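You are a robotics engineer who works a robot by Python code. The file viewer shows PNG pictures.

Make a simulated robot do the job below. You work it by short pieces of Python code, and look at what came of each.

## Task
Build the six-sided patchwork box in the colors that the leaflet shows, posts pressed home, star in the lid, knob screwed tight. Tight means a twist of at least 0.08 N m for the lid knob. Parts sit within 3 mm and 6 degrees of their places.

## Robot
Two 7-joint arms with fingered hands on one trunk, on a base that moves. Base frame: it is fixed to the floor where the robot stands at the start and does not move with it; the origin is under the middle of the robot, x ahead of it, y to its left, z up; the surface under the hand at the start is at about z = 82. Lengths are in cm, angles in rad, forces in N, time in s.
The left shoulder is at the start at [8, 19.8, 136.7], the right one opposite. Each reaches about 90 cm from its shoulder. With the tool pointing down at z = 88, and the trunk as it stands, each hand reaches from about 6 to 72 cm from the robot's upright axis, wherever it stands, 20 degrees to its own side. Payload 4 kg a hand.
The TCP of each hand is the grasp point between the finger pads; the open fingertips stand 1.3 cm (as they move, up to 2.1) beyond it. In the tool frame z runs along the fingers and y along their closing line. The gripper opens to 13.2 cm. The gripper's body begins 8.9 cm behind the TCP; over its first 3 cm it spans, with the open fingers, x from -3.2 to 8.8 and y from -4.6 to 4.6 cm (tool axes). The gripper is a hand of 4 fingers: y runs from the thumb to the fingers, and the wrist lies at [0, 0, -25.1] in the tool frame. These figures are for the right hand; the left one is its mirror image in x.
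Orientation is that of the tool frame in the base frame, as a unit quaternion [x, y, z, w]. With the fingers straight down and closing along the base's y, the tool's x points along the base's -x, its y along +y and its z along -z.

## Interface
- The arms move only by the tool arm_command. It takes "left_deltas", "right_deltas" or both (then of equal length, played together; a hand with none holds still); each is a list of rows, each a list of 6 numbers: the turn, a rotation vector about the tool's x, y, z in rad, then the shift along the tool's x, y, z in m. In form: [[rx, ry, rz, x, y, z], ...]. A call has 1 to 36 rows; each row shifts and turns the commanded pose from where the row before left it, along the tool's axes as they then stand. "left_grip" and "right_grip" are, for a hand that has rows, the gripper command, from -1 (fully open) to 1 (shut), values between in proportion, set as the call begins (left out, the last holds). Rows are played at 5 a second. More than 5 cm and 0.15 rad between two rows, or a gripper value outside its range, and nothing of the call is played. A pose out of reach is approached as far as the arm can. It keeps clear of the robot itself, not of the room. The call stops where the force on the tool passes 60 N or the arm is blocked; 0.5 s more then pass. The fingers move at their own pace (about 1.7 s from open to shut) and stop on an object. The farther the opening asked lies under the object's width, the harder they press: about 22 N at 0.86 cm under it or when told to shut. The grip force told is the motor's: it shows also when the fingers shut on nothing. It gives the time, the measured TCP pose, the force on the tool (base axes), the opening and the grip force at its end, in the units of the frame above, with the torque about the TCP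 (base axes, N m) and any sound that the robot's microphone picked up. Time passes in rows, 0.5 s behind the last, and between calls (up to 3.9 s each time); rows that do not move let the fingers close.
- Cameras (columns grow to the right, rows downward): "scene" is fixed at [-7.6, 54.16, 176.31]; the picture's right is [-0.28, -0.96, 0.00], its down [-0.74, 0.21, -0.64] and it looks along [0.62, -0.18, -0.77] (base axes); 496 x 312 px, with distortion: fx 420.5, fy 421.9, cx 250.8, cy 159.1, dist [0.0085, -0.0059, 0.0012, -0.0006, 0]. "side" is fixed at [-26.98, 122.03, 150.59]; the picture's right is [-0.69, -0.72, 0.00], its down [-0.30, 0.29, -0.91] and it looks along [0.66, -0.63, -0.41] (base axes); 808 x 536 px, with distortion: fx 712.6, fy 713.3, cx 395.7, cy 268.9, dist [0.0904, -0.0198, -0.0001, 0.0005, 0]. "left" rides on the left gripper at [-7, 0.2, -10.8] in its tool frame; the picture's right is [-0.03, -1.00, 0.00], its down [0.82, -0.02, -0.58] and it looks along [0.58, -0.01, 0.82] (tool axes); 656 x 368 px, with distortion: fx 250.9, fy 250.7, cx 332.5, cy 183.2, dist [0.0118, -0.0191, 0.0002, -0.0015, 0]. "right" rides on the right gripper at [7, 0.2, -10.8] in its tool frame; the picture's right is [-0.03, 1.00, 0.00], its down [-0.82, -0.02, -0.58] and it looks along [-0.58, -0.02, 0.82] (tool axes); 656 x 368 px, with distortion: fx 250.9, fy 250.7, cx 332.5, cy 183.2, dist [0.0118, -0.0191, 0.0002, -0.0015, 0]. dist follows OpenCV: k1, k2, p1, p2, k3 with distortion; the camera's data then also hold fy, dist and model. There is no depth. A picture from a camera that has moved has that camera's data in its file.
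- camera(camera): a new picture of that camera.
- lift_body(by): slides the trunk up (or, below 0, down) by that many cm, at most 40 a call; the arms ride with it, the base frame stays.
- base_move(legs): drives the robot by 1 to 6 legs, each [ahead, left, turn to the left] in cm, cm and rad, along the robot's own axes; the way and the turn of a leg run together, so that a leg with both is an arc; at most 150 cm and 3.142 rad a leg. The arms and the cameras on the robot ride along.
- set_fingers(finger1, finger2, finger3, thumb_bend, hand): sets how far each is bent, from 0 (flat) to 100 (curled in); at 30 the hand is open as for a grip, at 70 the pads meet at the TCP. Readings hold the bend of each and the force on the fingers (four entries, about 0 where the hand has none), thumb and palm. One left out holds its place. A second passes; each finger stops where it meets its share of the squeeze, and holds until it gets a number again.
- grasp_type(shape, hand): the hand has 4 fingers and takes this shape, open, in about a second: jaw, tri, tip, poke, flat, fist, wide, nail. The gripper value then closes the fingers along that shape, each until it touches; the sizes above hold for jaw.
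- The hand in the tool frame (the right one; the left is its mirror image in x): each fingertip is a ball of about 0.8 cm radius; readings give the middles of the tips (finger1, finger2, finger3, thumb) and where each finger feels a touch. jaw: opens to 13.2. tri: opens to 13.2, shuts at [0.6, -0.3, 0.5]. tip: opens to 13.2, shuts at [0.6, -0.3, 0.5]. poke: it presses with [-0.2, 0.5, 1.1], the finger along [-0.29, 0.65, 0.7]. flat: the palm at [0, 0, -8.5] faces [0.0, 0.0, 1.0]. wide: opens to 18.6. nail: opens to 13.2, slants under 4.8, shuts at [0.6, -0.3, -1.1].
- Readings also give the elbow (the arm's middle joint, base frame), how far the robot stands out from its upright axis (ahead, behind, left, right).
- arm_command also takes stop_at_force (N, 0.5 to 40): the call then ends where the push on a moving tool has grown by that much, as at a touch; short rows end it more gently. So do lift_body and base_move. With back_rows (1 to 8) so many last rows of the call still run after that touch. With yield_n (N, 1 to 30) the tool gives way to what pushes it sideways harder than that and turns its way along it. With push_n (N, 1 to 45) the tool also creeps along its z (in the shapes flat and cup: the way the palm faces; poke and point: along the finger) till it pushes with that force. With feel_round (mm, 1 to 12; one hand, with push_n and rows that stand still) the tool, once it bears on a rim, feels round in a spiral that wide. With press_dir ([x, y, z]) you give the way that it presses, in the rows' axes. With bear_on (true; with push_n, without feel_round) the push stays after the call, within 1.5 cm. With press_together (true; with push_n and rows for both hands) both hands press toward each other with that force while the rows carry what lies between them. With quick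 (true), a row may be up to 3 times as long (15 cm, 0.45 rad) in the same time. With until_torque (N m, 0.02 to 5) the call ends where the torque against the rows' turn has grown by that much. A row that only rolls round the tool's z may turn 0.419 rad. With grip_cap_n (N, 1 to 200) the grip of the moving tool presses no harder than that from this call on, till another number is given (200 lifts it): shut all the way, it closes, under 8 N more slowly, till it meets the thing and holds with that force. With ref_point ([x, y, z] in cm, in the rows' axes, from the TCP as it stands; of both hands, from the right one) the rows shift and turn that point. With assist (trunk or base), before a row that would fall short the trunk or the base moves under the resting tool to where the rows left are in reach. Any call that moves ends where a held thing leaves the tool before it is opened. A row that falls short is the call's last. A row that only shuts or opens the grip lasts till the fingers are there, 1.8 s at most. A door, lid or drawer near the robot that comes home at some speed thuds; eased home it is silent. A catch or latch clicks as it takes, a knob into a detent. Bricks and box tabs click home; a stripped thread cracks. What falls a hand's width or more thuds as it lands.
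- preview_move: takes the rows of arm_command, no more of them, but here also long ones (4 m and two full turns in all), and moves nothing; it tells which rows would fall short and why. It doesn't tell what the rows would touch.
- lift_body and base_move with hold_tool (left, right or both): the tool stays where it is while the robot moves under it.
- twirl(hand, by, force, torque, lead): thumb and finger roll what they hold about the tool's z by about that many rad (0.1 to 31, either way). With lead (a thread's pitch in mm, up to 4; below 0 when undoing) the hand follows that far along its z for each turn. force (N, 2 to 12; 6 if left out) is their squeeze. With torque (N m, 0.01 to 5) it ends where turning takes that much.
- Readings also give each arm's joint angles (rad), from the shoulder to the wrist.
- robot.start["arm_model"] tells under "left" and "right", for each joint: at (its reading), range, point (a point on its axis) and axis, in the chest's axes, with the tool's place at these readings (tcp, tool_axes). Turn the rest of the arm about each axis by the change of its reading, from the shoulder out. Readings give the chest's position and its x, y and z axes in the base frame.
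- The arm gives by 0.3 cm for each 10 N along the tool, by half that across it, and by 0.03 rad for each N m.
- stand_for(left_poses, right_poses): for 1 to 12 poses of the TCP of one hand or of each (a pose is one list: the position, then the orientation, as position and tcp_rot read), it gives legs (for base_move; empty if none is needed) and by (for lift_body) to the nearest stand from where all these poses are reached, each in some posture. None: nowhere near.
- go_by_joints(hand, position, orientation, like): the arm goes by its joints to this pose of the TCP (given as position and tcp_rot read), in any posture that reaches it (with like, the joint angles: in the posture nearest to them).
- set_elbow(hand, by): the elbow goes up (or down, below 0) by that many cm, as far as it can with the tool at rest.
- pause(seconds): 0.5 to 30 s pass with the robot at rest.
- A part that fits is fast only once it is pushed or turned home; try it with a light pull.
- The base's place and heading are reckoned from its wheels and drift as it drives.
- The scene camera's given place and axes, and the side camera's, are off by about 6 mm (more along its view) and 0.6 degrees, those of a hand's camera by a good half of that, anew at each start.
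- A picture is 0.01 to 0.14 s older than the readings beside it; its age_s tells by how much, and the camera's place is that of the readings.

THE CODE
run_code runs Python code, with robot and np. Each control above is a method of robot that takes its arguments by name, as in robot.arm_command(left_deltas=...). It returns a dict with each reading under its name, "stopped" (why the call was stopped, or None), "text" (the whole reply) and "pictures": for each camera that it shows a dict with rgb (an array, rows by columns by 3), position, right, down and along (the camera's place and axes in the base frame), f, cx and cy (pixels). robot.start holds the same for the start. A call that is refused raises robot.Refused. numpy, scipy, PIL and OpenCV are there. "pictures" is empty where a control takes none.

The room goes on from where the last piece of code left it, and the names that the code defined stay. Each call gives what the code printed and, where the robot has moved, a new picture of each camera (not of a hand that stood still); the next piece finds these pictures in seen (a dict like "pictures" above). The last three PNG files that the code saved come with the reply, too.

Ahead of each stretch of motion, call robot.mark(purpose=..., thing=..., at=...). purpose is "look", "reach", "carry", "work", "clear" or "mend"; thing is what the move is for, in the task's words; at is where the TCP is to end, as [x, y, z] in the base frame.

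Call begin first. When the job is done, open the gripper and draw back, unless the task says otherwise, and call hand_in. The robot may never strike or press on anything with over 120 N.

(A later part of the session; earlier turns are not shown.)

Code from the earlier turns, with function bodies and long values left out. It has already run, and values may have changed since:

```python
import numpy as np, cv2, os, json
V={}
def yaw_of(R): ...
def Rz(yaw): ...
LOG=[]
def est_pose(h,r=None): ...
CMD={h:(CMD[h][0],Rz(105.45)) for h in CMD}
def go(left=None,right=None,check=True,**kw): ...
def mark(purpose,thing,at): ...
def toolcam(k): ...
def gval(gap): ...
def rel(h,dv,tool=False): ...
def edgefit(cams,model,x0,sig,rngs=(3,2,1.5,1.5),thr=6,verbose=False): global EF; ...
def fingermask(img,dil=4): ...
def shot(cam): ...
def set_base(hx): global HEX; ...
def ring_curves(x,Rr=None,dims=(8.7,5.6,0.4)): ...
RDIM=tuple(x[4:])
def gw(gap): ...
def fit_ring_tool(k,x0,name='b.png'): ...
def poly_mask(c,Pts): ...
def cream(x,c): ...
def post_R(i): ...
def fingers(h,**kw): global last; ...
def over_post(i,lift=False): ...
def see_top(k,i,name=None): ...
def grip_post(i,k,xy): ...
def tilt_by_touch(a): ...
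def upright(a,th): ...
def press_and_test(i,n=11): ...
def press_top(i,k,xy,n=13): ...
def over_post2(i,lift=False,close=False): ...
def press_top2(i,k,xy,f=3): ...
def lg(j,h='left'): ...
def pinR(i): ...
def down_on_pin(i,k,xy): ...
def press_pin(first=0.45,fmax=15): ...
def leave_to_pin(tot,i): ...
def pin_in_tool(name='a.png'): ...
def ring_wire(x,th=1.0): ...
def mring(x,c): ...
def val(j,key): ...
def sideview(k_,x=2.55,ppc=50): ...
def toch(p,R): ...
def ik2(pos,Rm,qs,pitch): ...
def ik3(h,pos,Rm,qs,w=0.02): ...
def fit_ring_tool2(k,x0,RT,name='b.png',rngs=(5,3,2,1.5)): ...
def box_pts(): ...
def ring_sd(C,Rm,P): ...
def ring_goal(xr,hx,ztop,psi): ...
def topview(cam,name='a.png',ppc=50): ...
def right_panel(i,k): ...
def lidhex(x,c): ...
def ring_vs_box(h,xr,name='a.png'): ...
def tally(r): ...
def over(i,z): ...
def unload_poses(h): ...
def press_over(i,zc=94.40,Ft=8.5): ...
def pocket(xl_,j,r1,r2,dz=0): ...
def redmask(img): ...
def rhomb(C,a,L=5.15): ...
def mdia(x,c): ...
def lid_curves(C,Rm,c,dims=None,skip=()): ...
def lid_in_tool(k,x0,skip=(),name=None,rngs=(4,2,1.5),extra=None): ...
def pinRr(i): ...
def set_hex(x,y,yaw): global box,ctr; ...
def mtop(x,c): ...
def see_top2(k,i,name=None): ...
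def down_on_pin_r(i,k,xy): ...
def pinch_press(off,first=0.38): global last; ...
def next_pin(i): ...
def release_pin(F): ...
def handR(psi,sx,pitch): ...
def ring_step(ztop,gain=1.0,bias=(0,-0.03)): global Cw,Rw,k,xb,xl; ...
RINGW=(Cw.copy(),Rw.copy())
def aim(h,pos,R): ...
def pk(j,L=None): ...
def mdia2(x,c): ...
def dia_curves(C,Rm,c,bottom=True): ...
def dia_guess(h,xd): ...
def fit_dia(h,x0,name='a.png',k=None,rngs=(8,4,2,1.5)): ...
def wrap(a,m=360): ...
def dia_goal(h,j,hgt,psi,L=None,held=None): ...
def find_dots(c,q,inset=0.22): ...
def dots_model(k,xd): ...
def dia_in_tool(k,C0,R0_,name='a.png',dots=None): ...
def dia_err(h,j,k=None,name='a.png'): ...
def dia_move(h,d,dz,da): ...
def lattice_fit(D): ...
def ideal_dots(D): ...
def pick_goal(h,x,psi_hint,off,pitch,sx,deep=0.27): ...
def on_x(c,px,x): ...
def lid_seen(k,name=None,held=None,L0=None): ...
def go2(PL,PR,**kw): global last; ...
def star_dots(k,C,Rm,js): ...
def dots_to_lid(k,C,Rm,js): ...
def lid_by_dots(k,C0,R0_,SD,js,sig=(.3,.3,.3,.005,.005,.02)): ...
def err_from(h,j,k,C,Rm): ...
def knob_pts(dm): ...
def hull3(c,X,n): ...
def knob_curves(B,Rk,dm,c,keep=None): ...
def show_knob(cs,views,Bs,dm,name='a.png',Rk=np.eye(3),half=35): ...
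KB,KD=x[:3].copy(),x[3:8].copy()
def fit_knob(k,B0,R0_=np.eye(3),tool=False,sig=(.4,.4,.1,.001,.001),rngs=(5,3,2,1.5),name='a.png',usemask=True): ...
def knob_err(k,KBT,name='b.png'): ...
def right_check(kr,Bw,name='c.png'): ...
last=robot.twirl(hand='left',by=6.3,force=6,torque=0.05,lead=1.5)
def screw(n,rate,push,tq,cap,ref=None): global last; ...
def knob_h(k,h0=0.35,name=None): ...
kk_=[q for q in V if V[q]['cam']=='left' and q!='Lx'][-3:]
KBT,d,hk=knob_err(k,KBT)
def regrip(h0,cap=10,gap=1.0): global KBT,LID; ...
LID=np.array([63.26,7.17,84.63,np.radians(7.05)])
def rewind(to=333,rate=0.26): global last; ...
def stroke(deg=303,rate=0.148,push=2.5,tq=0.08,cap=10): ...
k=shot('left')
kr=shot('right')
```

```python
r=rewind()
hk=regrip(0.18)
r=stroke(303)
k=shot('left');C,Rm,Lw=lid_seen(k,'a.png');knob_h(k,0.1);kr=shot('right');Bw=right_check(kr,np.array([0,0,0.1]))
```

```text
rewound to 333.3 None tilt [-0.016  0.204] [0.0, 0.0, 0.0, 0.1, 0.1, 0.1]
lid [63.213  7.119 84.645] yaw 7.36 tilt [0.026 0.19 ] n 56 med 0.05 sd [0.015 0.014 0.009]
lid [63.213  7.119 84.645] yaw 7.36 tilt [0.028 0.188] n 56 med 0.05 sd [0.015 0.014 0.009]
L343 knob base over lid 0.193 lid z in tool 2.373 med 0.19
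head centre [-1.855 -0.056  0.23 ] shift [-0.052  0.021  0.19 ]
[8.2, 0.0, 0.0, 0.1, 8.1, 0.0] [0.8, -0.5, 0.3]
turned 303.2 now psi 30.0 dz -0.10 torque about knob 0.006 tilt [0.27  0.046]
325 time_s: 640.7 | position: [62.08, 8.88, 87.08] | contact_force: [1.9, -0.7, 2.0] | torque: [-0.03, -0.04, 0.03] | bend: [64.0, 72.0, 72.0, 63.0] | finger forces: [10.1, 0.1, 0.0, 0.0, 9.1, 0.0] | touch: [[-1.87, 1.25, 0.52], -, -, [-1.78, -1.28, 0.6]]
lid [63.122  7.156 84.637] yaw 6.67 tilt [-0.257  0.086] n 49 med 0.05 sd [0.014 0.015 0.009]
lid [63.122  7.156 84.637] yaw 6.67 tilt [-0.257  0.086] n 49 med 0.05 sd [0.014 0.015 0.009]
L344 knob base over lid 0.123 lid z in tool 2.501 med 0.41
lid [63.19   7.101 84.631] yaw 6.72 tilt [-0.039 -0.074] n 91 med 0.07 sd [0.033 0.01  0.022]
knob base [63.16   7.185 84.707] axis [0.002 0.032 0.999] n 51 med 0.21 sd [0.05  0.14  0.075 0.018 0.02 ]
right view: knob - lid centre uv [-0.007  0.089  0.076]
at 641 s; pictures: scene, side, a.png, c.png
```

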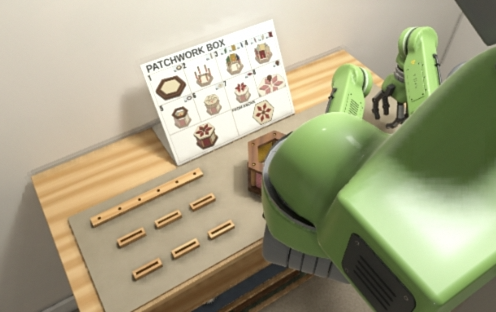

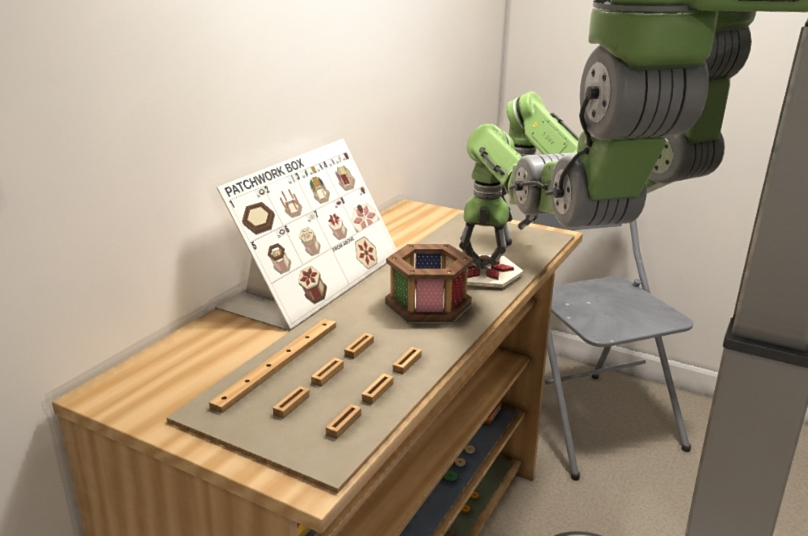

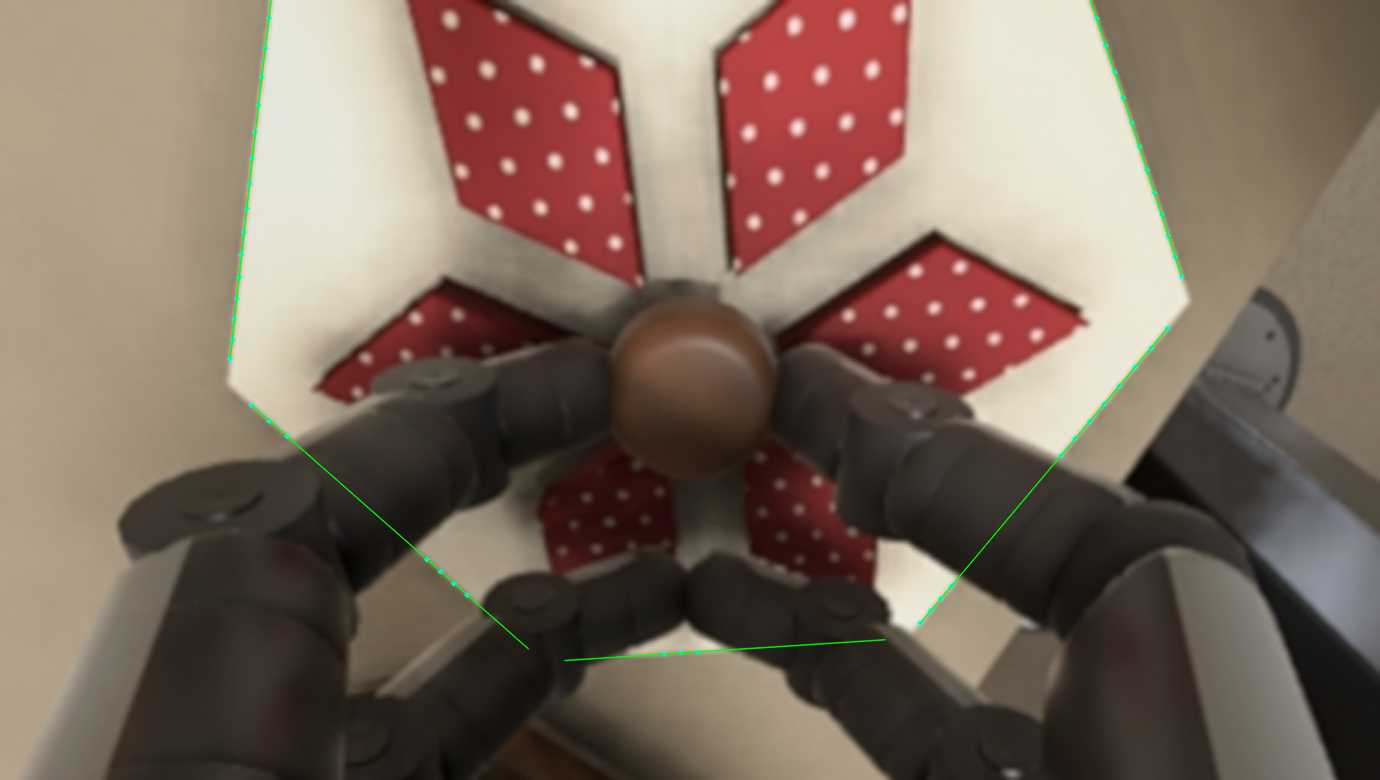

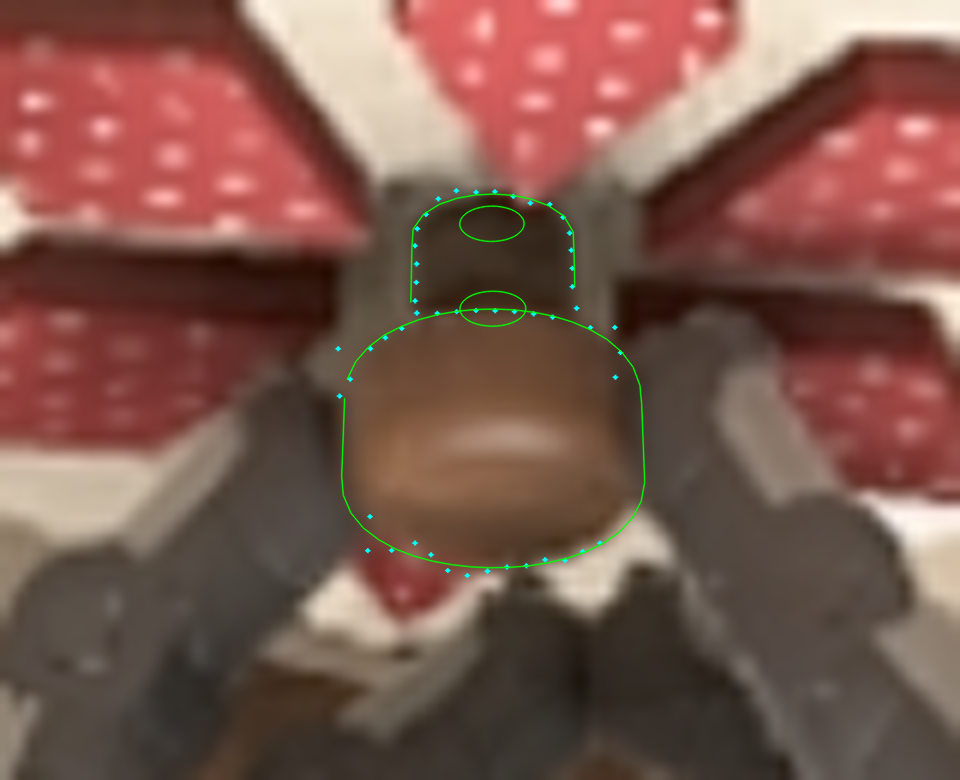

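```python
r=rewind()
hk=regrip(0.1,cap=14)
r=stroke(303,push=4.5,tq=0.07,cap=14)
k=shot('left');C,Rm,Lw=lid_seen(k,'a.png');knob_h(k,0.05);kr=shot('right');Bw=right_check(kr,np.array([0,0,0.05]))
```

```text
rewound to 332.9 None tilt [0.176 0.207] [0.0, 0.1, 0.1, 0.0, 0.0, 0.1]
lid [63.12   7.229 84.648] yaw 6.66 tilt [0.011 0.206] n 56 med 0.06 sd [0.016 0.014 0.01 ]
lid [63.119  7.23  84.648] yaw 6.66 tilt [0.006 0.211] n 56 med 0.06 sd [0.016 0.014 0.01 ]
L346 knob base over lid 0.134 lid z in tool 2.431 med 0.24
head centre [-1.838 -0.003  0.347] shift [0.003 0.012 0.073]
[12.1, 0.1, 0.0, 0.0, 12.3, 0.0] [-0.2, 0.8, -0.6]
turned 303.3 now psi 29.5 dz -0.11 torque about knob -0.011 tilt [ 0.388 -0.034]
328 time_s: 656.4 | position: [62.2, 8.69, 86.98] | contact_force: [-1.6, 1.8, 5.6] | torque: [-0.07, -0.01, -0.02] | bend: [64.0, 72.0, 72.0, 64.0] | finger forces: [13.7, 0.1, 0.1, 0.1, 14.5, 0.0] | touch: [[-1.94, 1.27, 0.53], -, -, [-1.78, -1.19, 0.62]]
lid [63.18   7.106 84.655] yaw 5.84 tilt [-0.321  0.144] n 49 med 0.05 sd [0.015 0.016 0.009]
lid [63.18   7.106 84.655] yaw 5.84 tilt [-0.321  0.144] n 49 med 0.05 sd [0.015 0.016 0.009]
L347 knob base over lid 0.052 lid z in tool 2.311 med 0.41
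lid [63.221  7.084 84.621] yaw 5.94 tilt [-0.01  -0.092] n 91 med 0.08 sd [0.033 0.01  0.022]
knob base [63.162  7.193 84.705] axis [ 0.157 -0.066  0.985] n 49 med 0.34 sd [0.046 0.14  0.078 0.023 0.027]
right view: knob - lid centre uv [-0.027  0.121  0.084]
at 656 s; pictures: scene, side, a.png, c.png
```

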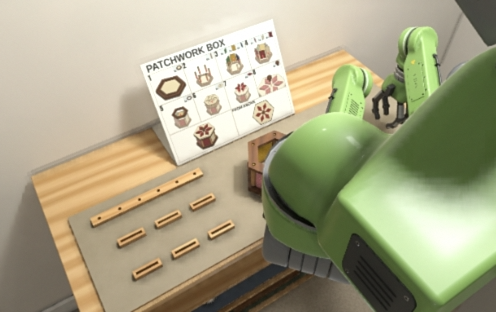

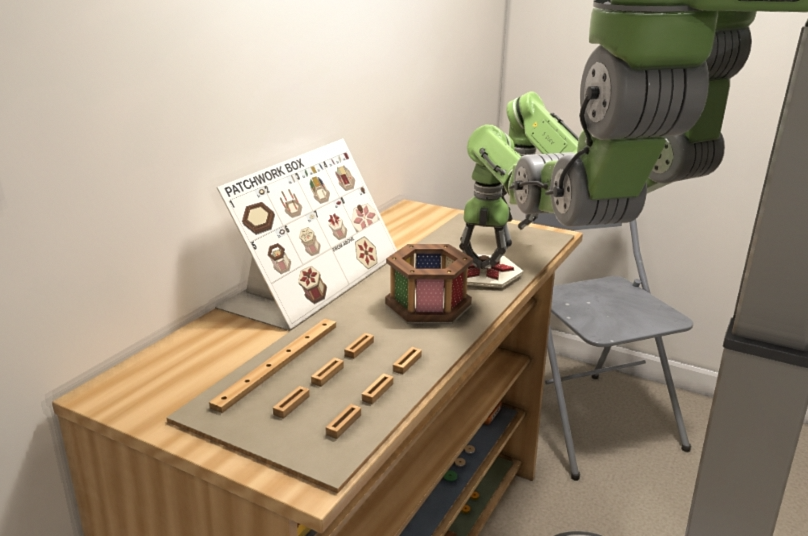

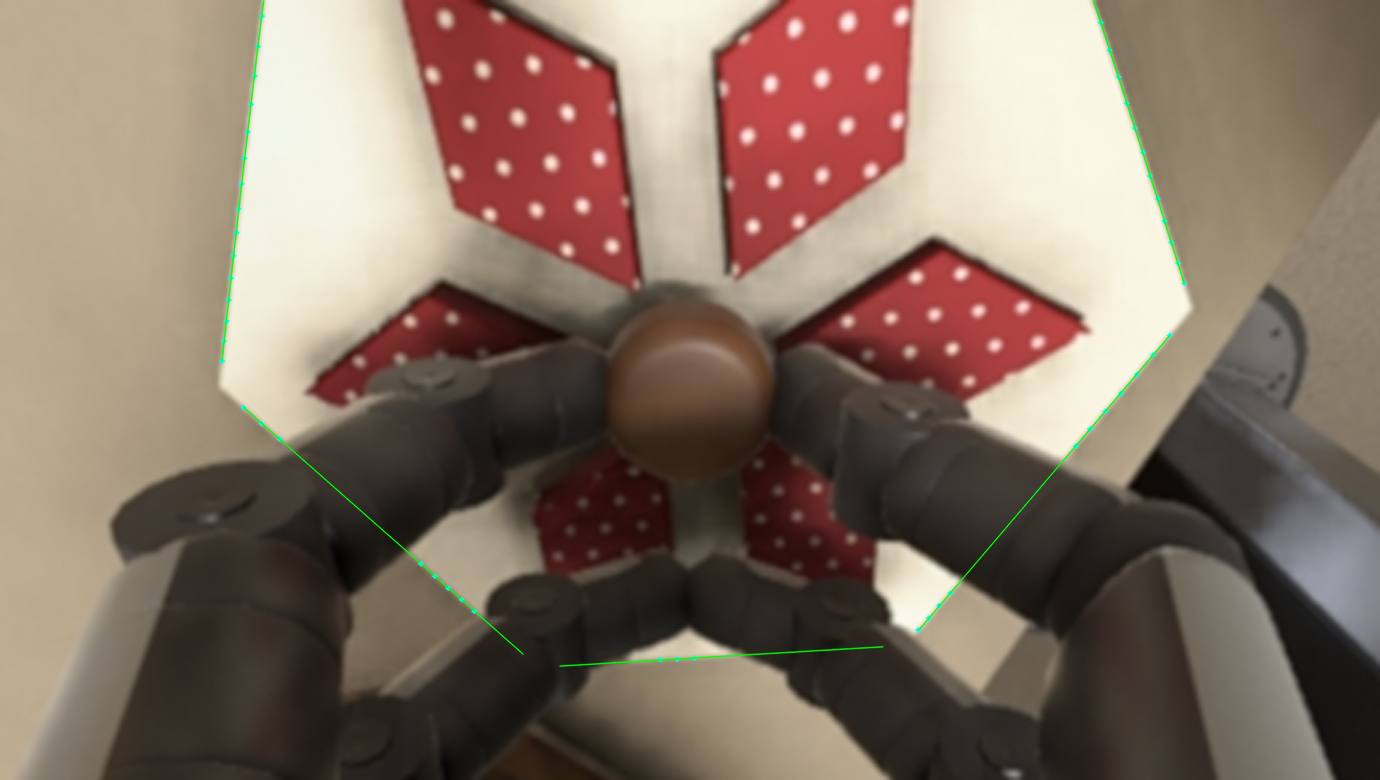

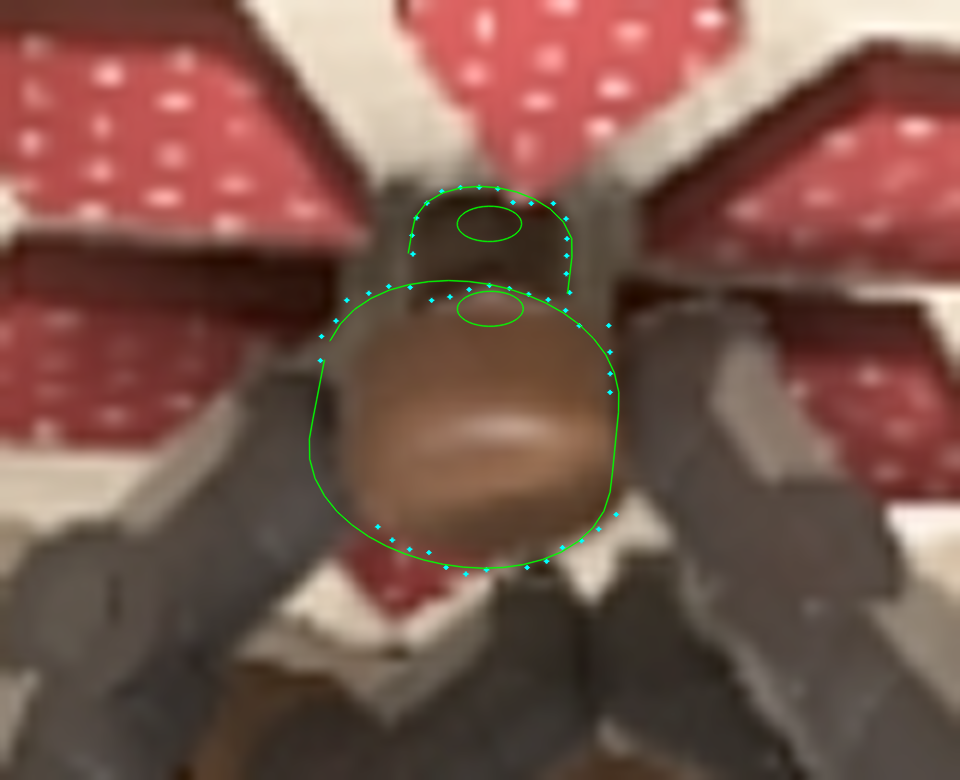

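```python
r=rewind()
hk=regrip(0.05,cap=14)
r=screw(36,0.12,4.5,0.07,14)
k=shot('left');C,Rm,Lw=lid_seen(k,'a.png');knob_h(k,0.0);kr=shot('right');Bw=right_check(kr,np.array([0,0,0.0]))
```

```text
rewound to 333.5 None tilt [0.039 0.349] [0.1, 0.0, 0.0, 0.0, 0.0, 0.0]
lid [63.222  7.044 84.626] yaw 5.69 tilt [-0.004  0.162] n 57 med 0.06 sd [0.014 0.014 0.009]
lid [63.222  7.044 84.626] yaw 5.69 tilt [-0.006  0.158] n 57 med 0.06 sd [0.014 0.014 0.009]
L349 knob base over lid 0.027 lid z in tool 2.051 med 0.25
head centre [-1.987  0.205  0.074] shift [ 0.122 -0.215  0.346]
[11.1, 0.1, 0.0, 0.1, 11.5, 0.0] [-0.7, 0.0, 0.2]
turned 121.3 now psi 212.1 dz -0.03 torque about knob 0.012 tilt [0.098 0.256]
331 time_s: 669.0 | position: [64.32, 5.31, 86.89] | contact_force: [-0.3, 0.7, 1.4] | torque: [0.0, 0.04, 0.01] | bend: [64.0, 72.0, 72.0, 63.0] | finger forces: [12.9, 0.0, 0.1, 0.0, 12.1, 0.1] | touch: [[-1.88, 1.26, 0.54], -, -, [-1.94, -1.35, 0.5]] | stopped in row 19 (left hand): the torque grew by the amount asked; the commanded pose is now the measured one
lid [63.292  6.984 84.598] yaw 3.14 tilt [ 0.329 -0.038] n 50 med 0.06 sd [0.014 0.016 0.009]
lid [63.292  6.984 84.598] yaw 3.14 tilt [ 0.329 -0.038] n 50 med 0.06 sd [0.014 0.016 0.009]
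L350 knob base over lid 0.017 lid z in tool 2.288 med 0.56
lid [63.274  6.905 84.617] yaw 3.23 tilt [-0.001 -0.065] n 90 med 0.06 sd [0.031 0.01  0.023]
knob base [63.295  6.824 84.678] axis [ 0.026 -0.067  0.997] n 20 med 0.25 sd [0.082 0.188 0.091 0.065 0.05 ]
right view: knob - lid centre uv [-0.002 -0.084  0.062]
at 669 s; pictures: scene, left, side, a.png, c.png
```

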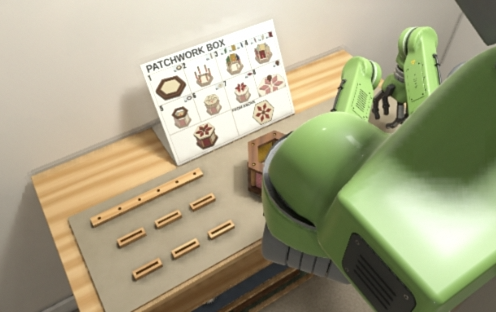

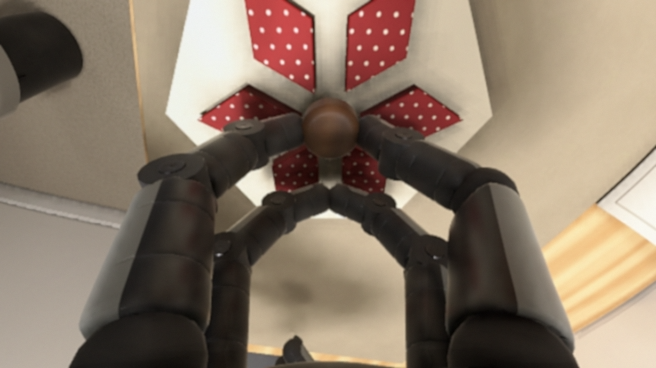

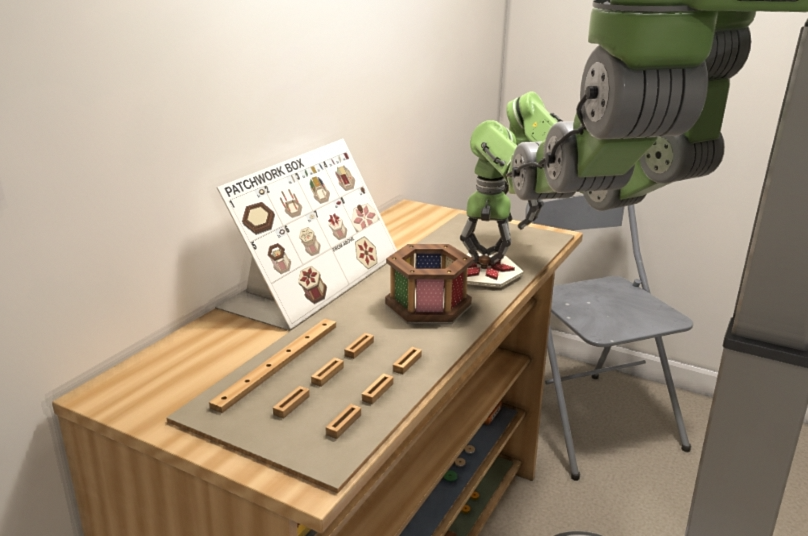

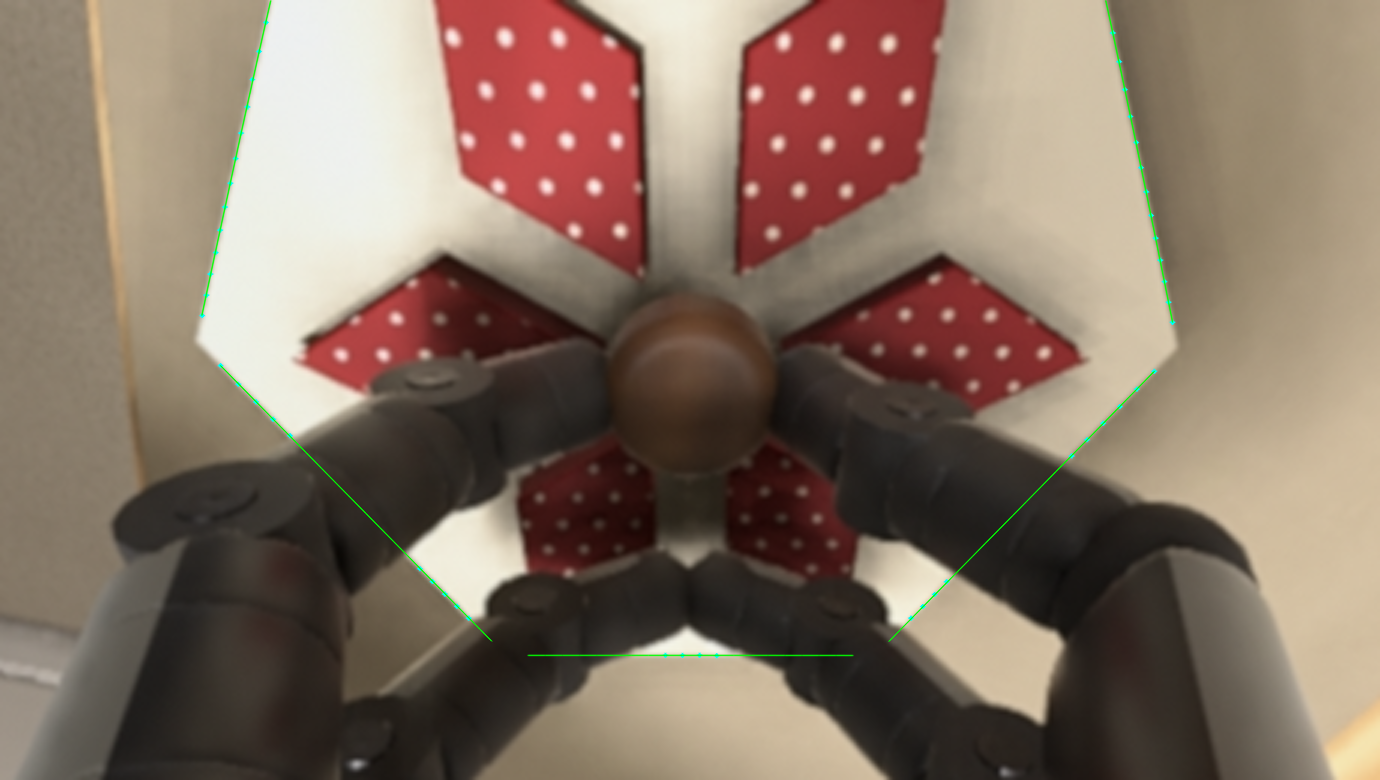

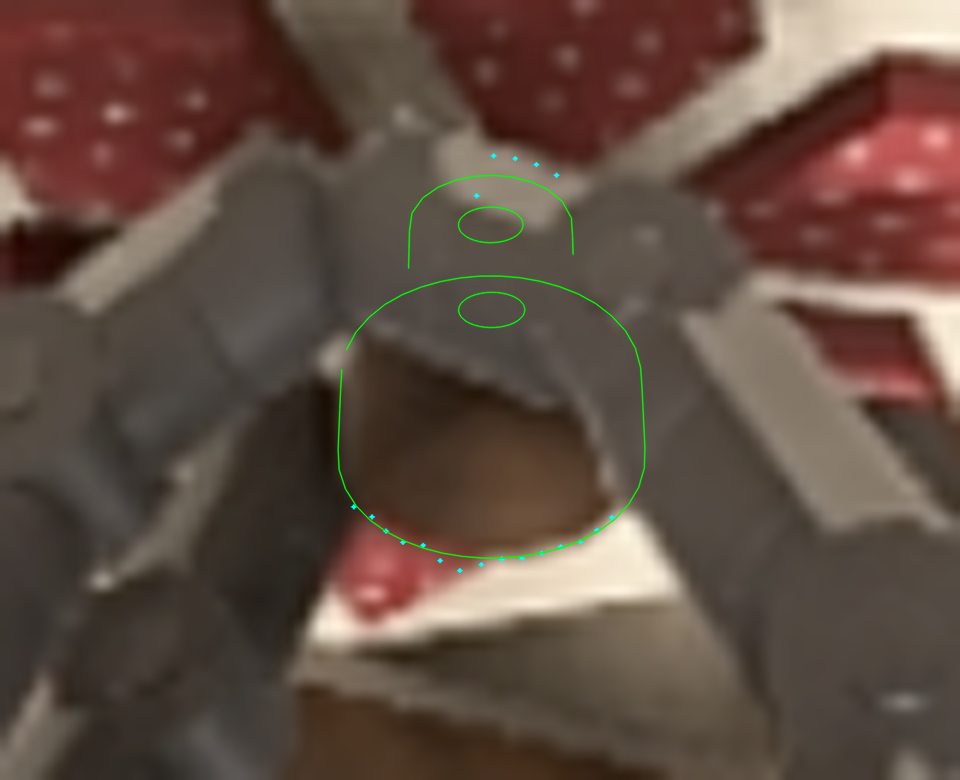

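```python
LID=Lw.copy()
def tq_now(n=0):
    r=last;e=est_pose('left');arm=e[1]@np.array([-1.87,0,0.55])/100
    return (np.array(r['left_torque'])-np.cross(arm,np.array(r['left_contact_force'])))[2]
r=screw(0,[0,0,0]+[0.025]*6+[0,0],7,0.17,18)
k=shot('left');C,Rm,Lw=lid_seen(k,None);print(r['text'][:600])
```

```text
turned 8.2 now psi 203.9 dz 0.04 torque about knob 0.121 tilt [0.16  0.299]
332 time_s: 672.9 | position: [64.11, 5.15, 86.91] | contact_force: [-0.4, -0.3, 5.1] | mean force: [-1.21, -0.02, 6.9] | torque: [0.13, 0.03, 0.13] | bend: [64.0, 72.0, 72.0, 64.0] | finger forces: [18.4, 0.1, 0.2, 0.1, 17.5, 0.0] | touch: [[-1.82, 1.41, 0.49], -, -, [-2.06, -1.23, 0.42]]
lid [63.276  6.967 84.673] yaw 2.82 tilt [ 0.297 -0.067] n 49 med 0.06 sd [0.015 0.018 0.009]
time_s: 672.9
left_position: [64.11, 5.15, 86.91]
left_tcp_rot: [0.838, -0.545, 0.0, -0.003]
left_contact_force: [-0.4, -0.3, 5.1]
left_mean force: [-1.21, -0.02, 6.9]
left_torque: [0.13, 0.03, 0.13]
left_finger_gap: 1.87
left_finger_force: 17.7
left_shape: tip
left_bend: [64.0, 72.0, 72.0, 64.0]
left_finger forces: [18.4, 0.1, 0.2, 0.1, 17.5, 0.0]
left_fingertips: [[-1.78, 1.77, 0.55], [1.77, 0.58, 0.01], [1.84, -0.53, 0.07], [-1.93, -1.78, 0.52]]
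left_touch: [[-1.82, 1.41, 0.49], -, -, [-2.06, -1.23, 0.42]]
left_joint angles: [-0.894, 0.813, 0.148, 0.623, 2.513, 1.923, 0.419]
left_elbow: [38
at 673 s; pictures: scene, left, side
```

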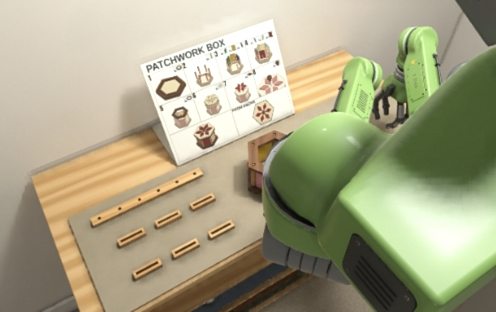

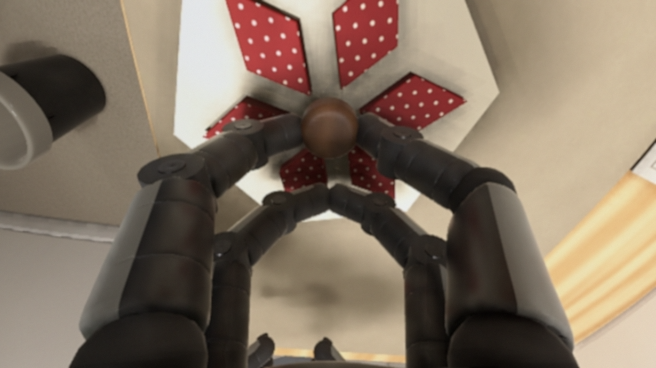

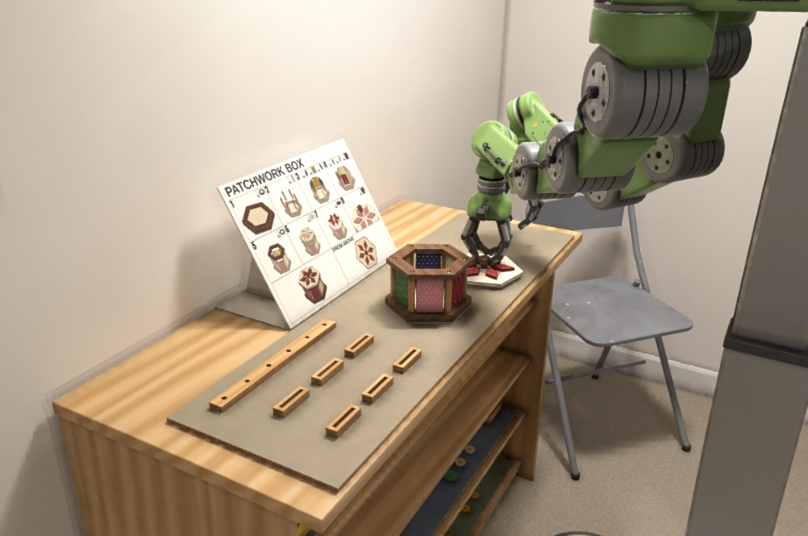

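```python
r=screw(0,[0.018]*3+[0,0],7,0.08,18)
ts=[tq_now()]
last=robot.pause(seconds=0.5);LOG.append(last['text']);tally(last);ts.append(tq_now());print(ts,last['left_torque'],last['left_contact_force'],last.get('left_mean force'))
k=shot('left');C,Rm,Lw=lid_seen(k,'a.png');print(C)
```

```text
turned 3.2 now psi 200.7 dz -0.06 torque about knob 0.134 tilt [ 0.233 -0.063]
333 time_s: 674.4 | position: [63.98, 5.14, 86.85] | contact_force: [-0.4, 0.2, 7.0] | mean force: [-0.35, -0.59, 7.2] | torque: [0.12, 0.09, 0.14] | bend: [64.0, 72.0, 72.0, 64.0] | finger forces: [18.8, 0.0, 0.1, 0.0, 18.2, 0.0] | touch: [[-1.78, 1.47, 0.5], -, -, [-1.95, -1.28, 0.56]]
[np.float64(0.13432343847040104), np.float64(0.12709567318144252)] [0.1, 0.07, 0.14] [-0.7, -0.1, 6.9] [-0.08, -0.65, 7.02]
lid [63.311  7.004 84.625] yaw 2.46 tilt [0.295 0.054] n 50 med 0.03 sd [0.015 0.02  0.009]
[-1.981  0.046  2.227]
at 675 s; pictures: scene, left, side, a.png
```

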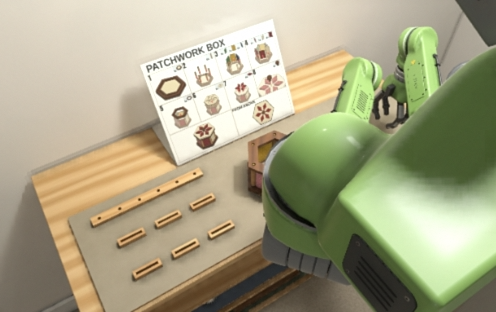

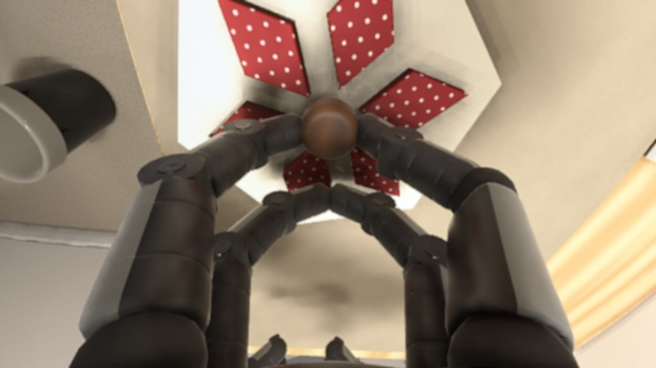

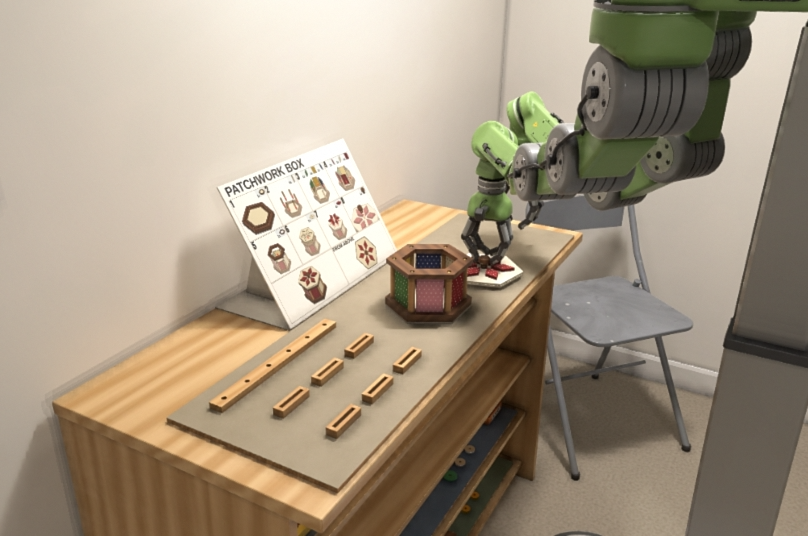

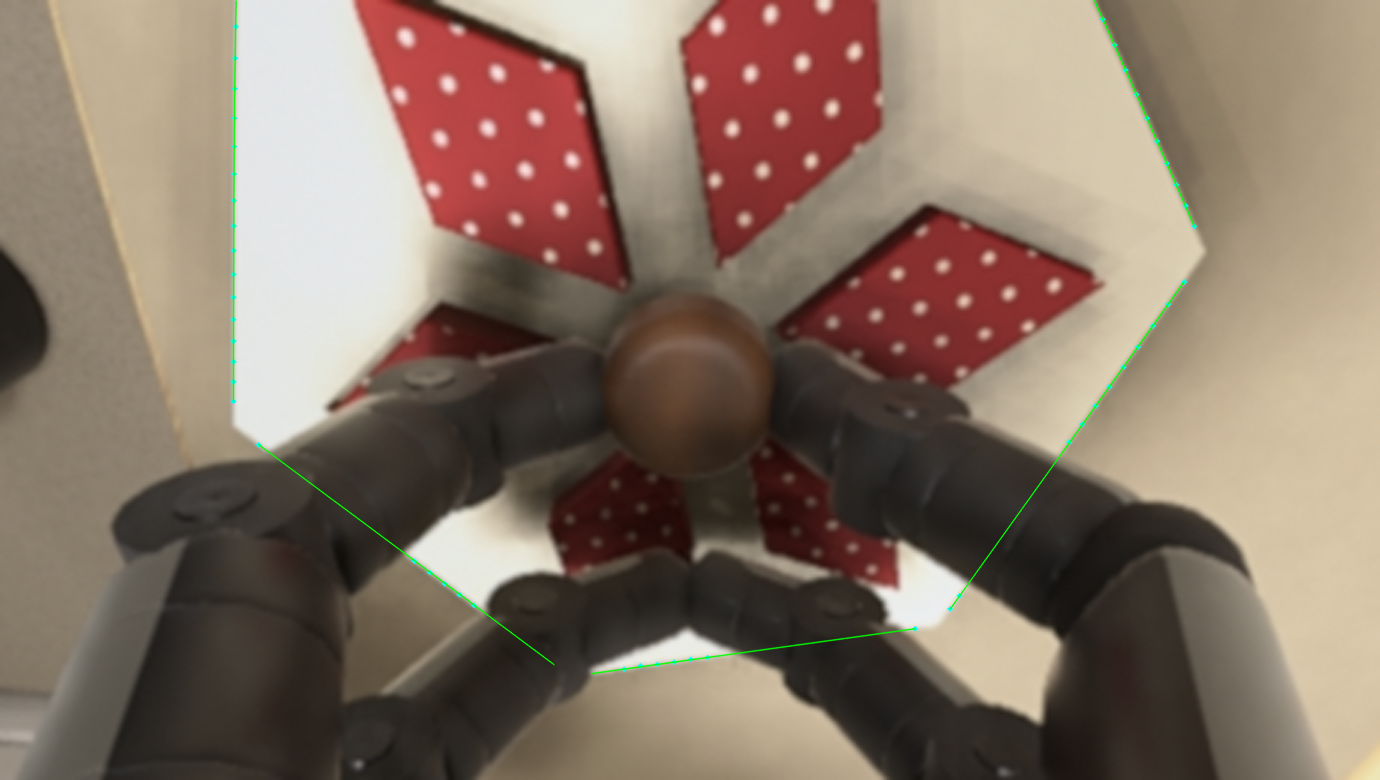

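```python
import inspect
print(RDIM,RINGW,HEX)
from PIL import Image
ks={c:shot(c) for c in ['scene','side','left','right']}
print(ks)
Image.fromarray(V[ks['left']]['rgb'].astype(np.uint8)).resize((1312,736),Image.LANCZOS).save('l.png')
Image.fromarray(V[ks['right']]['rgb'].astype(np.uint8)).resize((1312,736),Image.LANCZOS).save('r.png')
Image.fromarray(V[ks['side']]['rgb'].astype(np.uint8)).resize((1616,1072),Image.LANCZOS).save('s.png')
```

```text
(np.float64(8.574320327768113), np.float64(5.604178515401898), np.float64(0.415092766451918)) (array([61.465, 26.98 , 93.644]), array([[ 0.257, -0.966,  0.004],
       [ 0.966,  0.257, -0.005],
       [ 0.004,  0.005,  1.   ]])) (array([61.48 , 26.96 , 85.076,  0.265,  7.   ]), array([74.873,  9.09 , 84.   ,  0.271,  7.01 ]))
{'scene': 'scene354', 'side': 'side355', 'left': 'L356', 'right': 'R357'}
at 675 s; pictures: l.png, r.png, s.png
```

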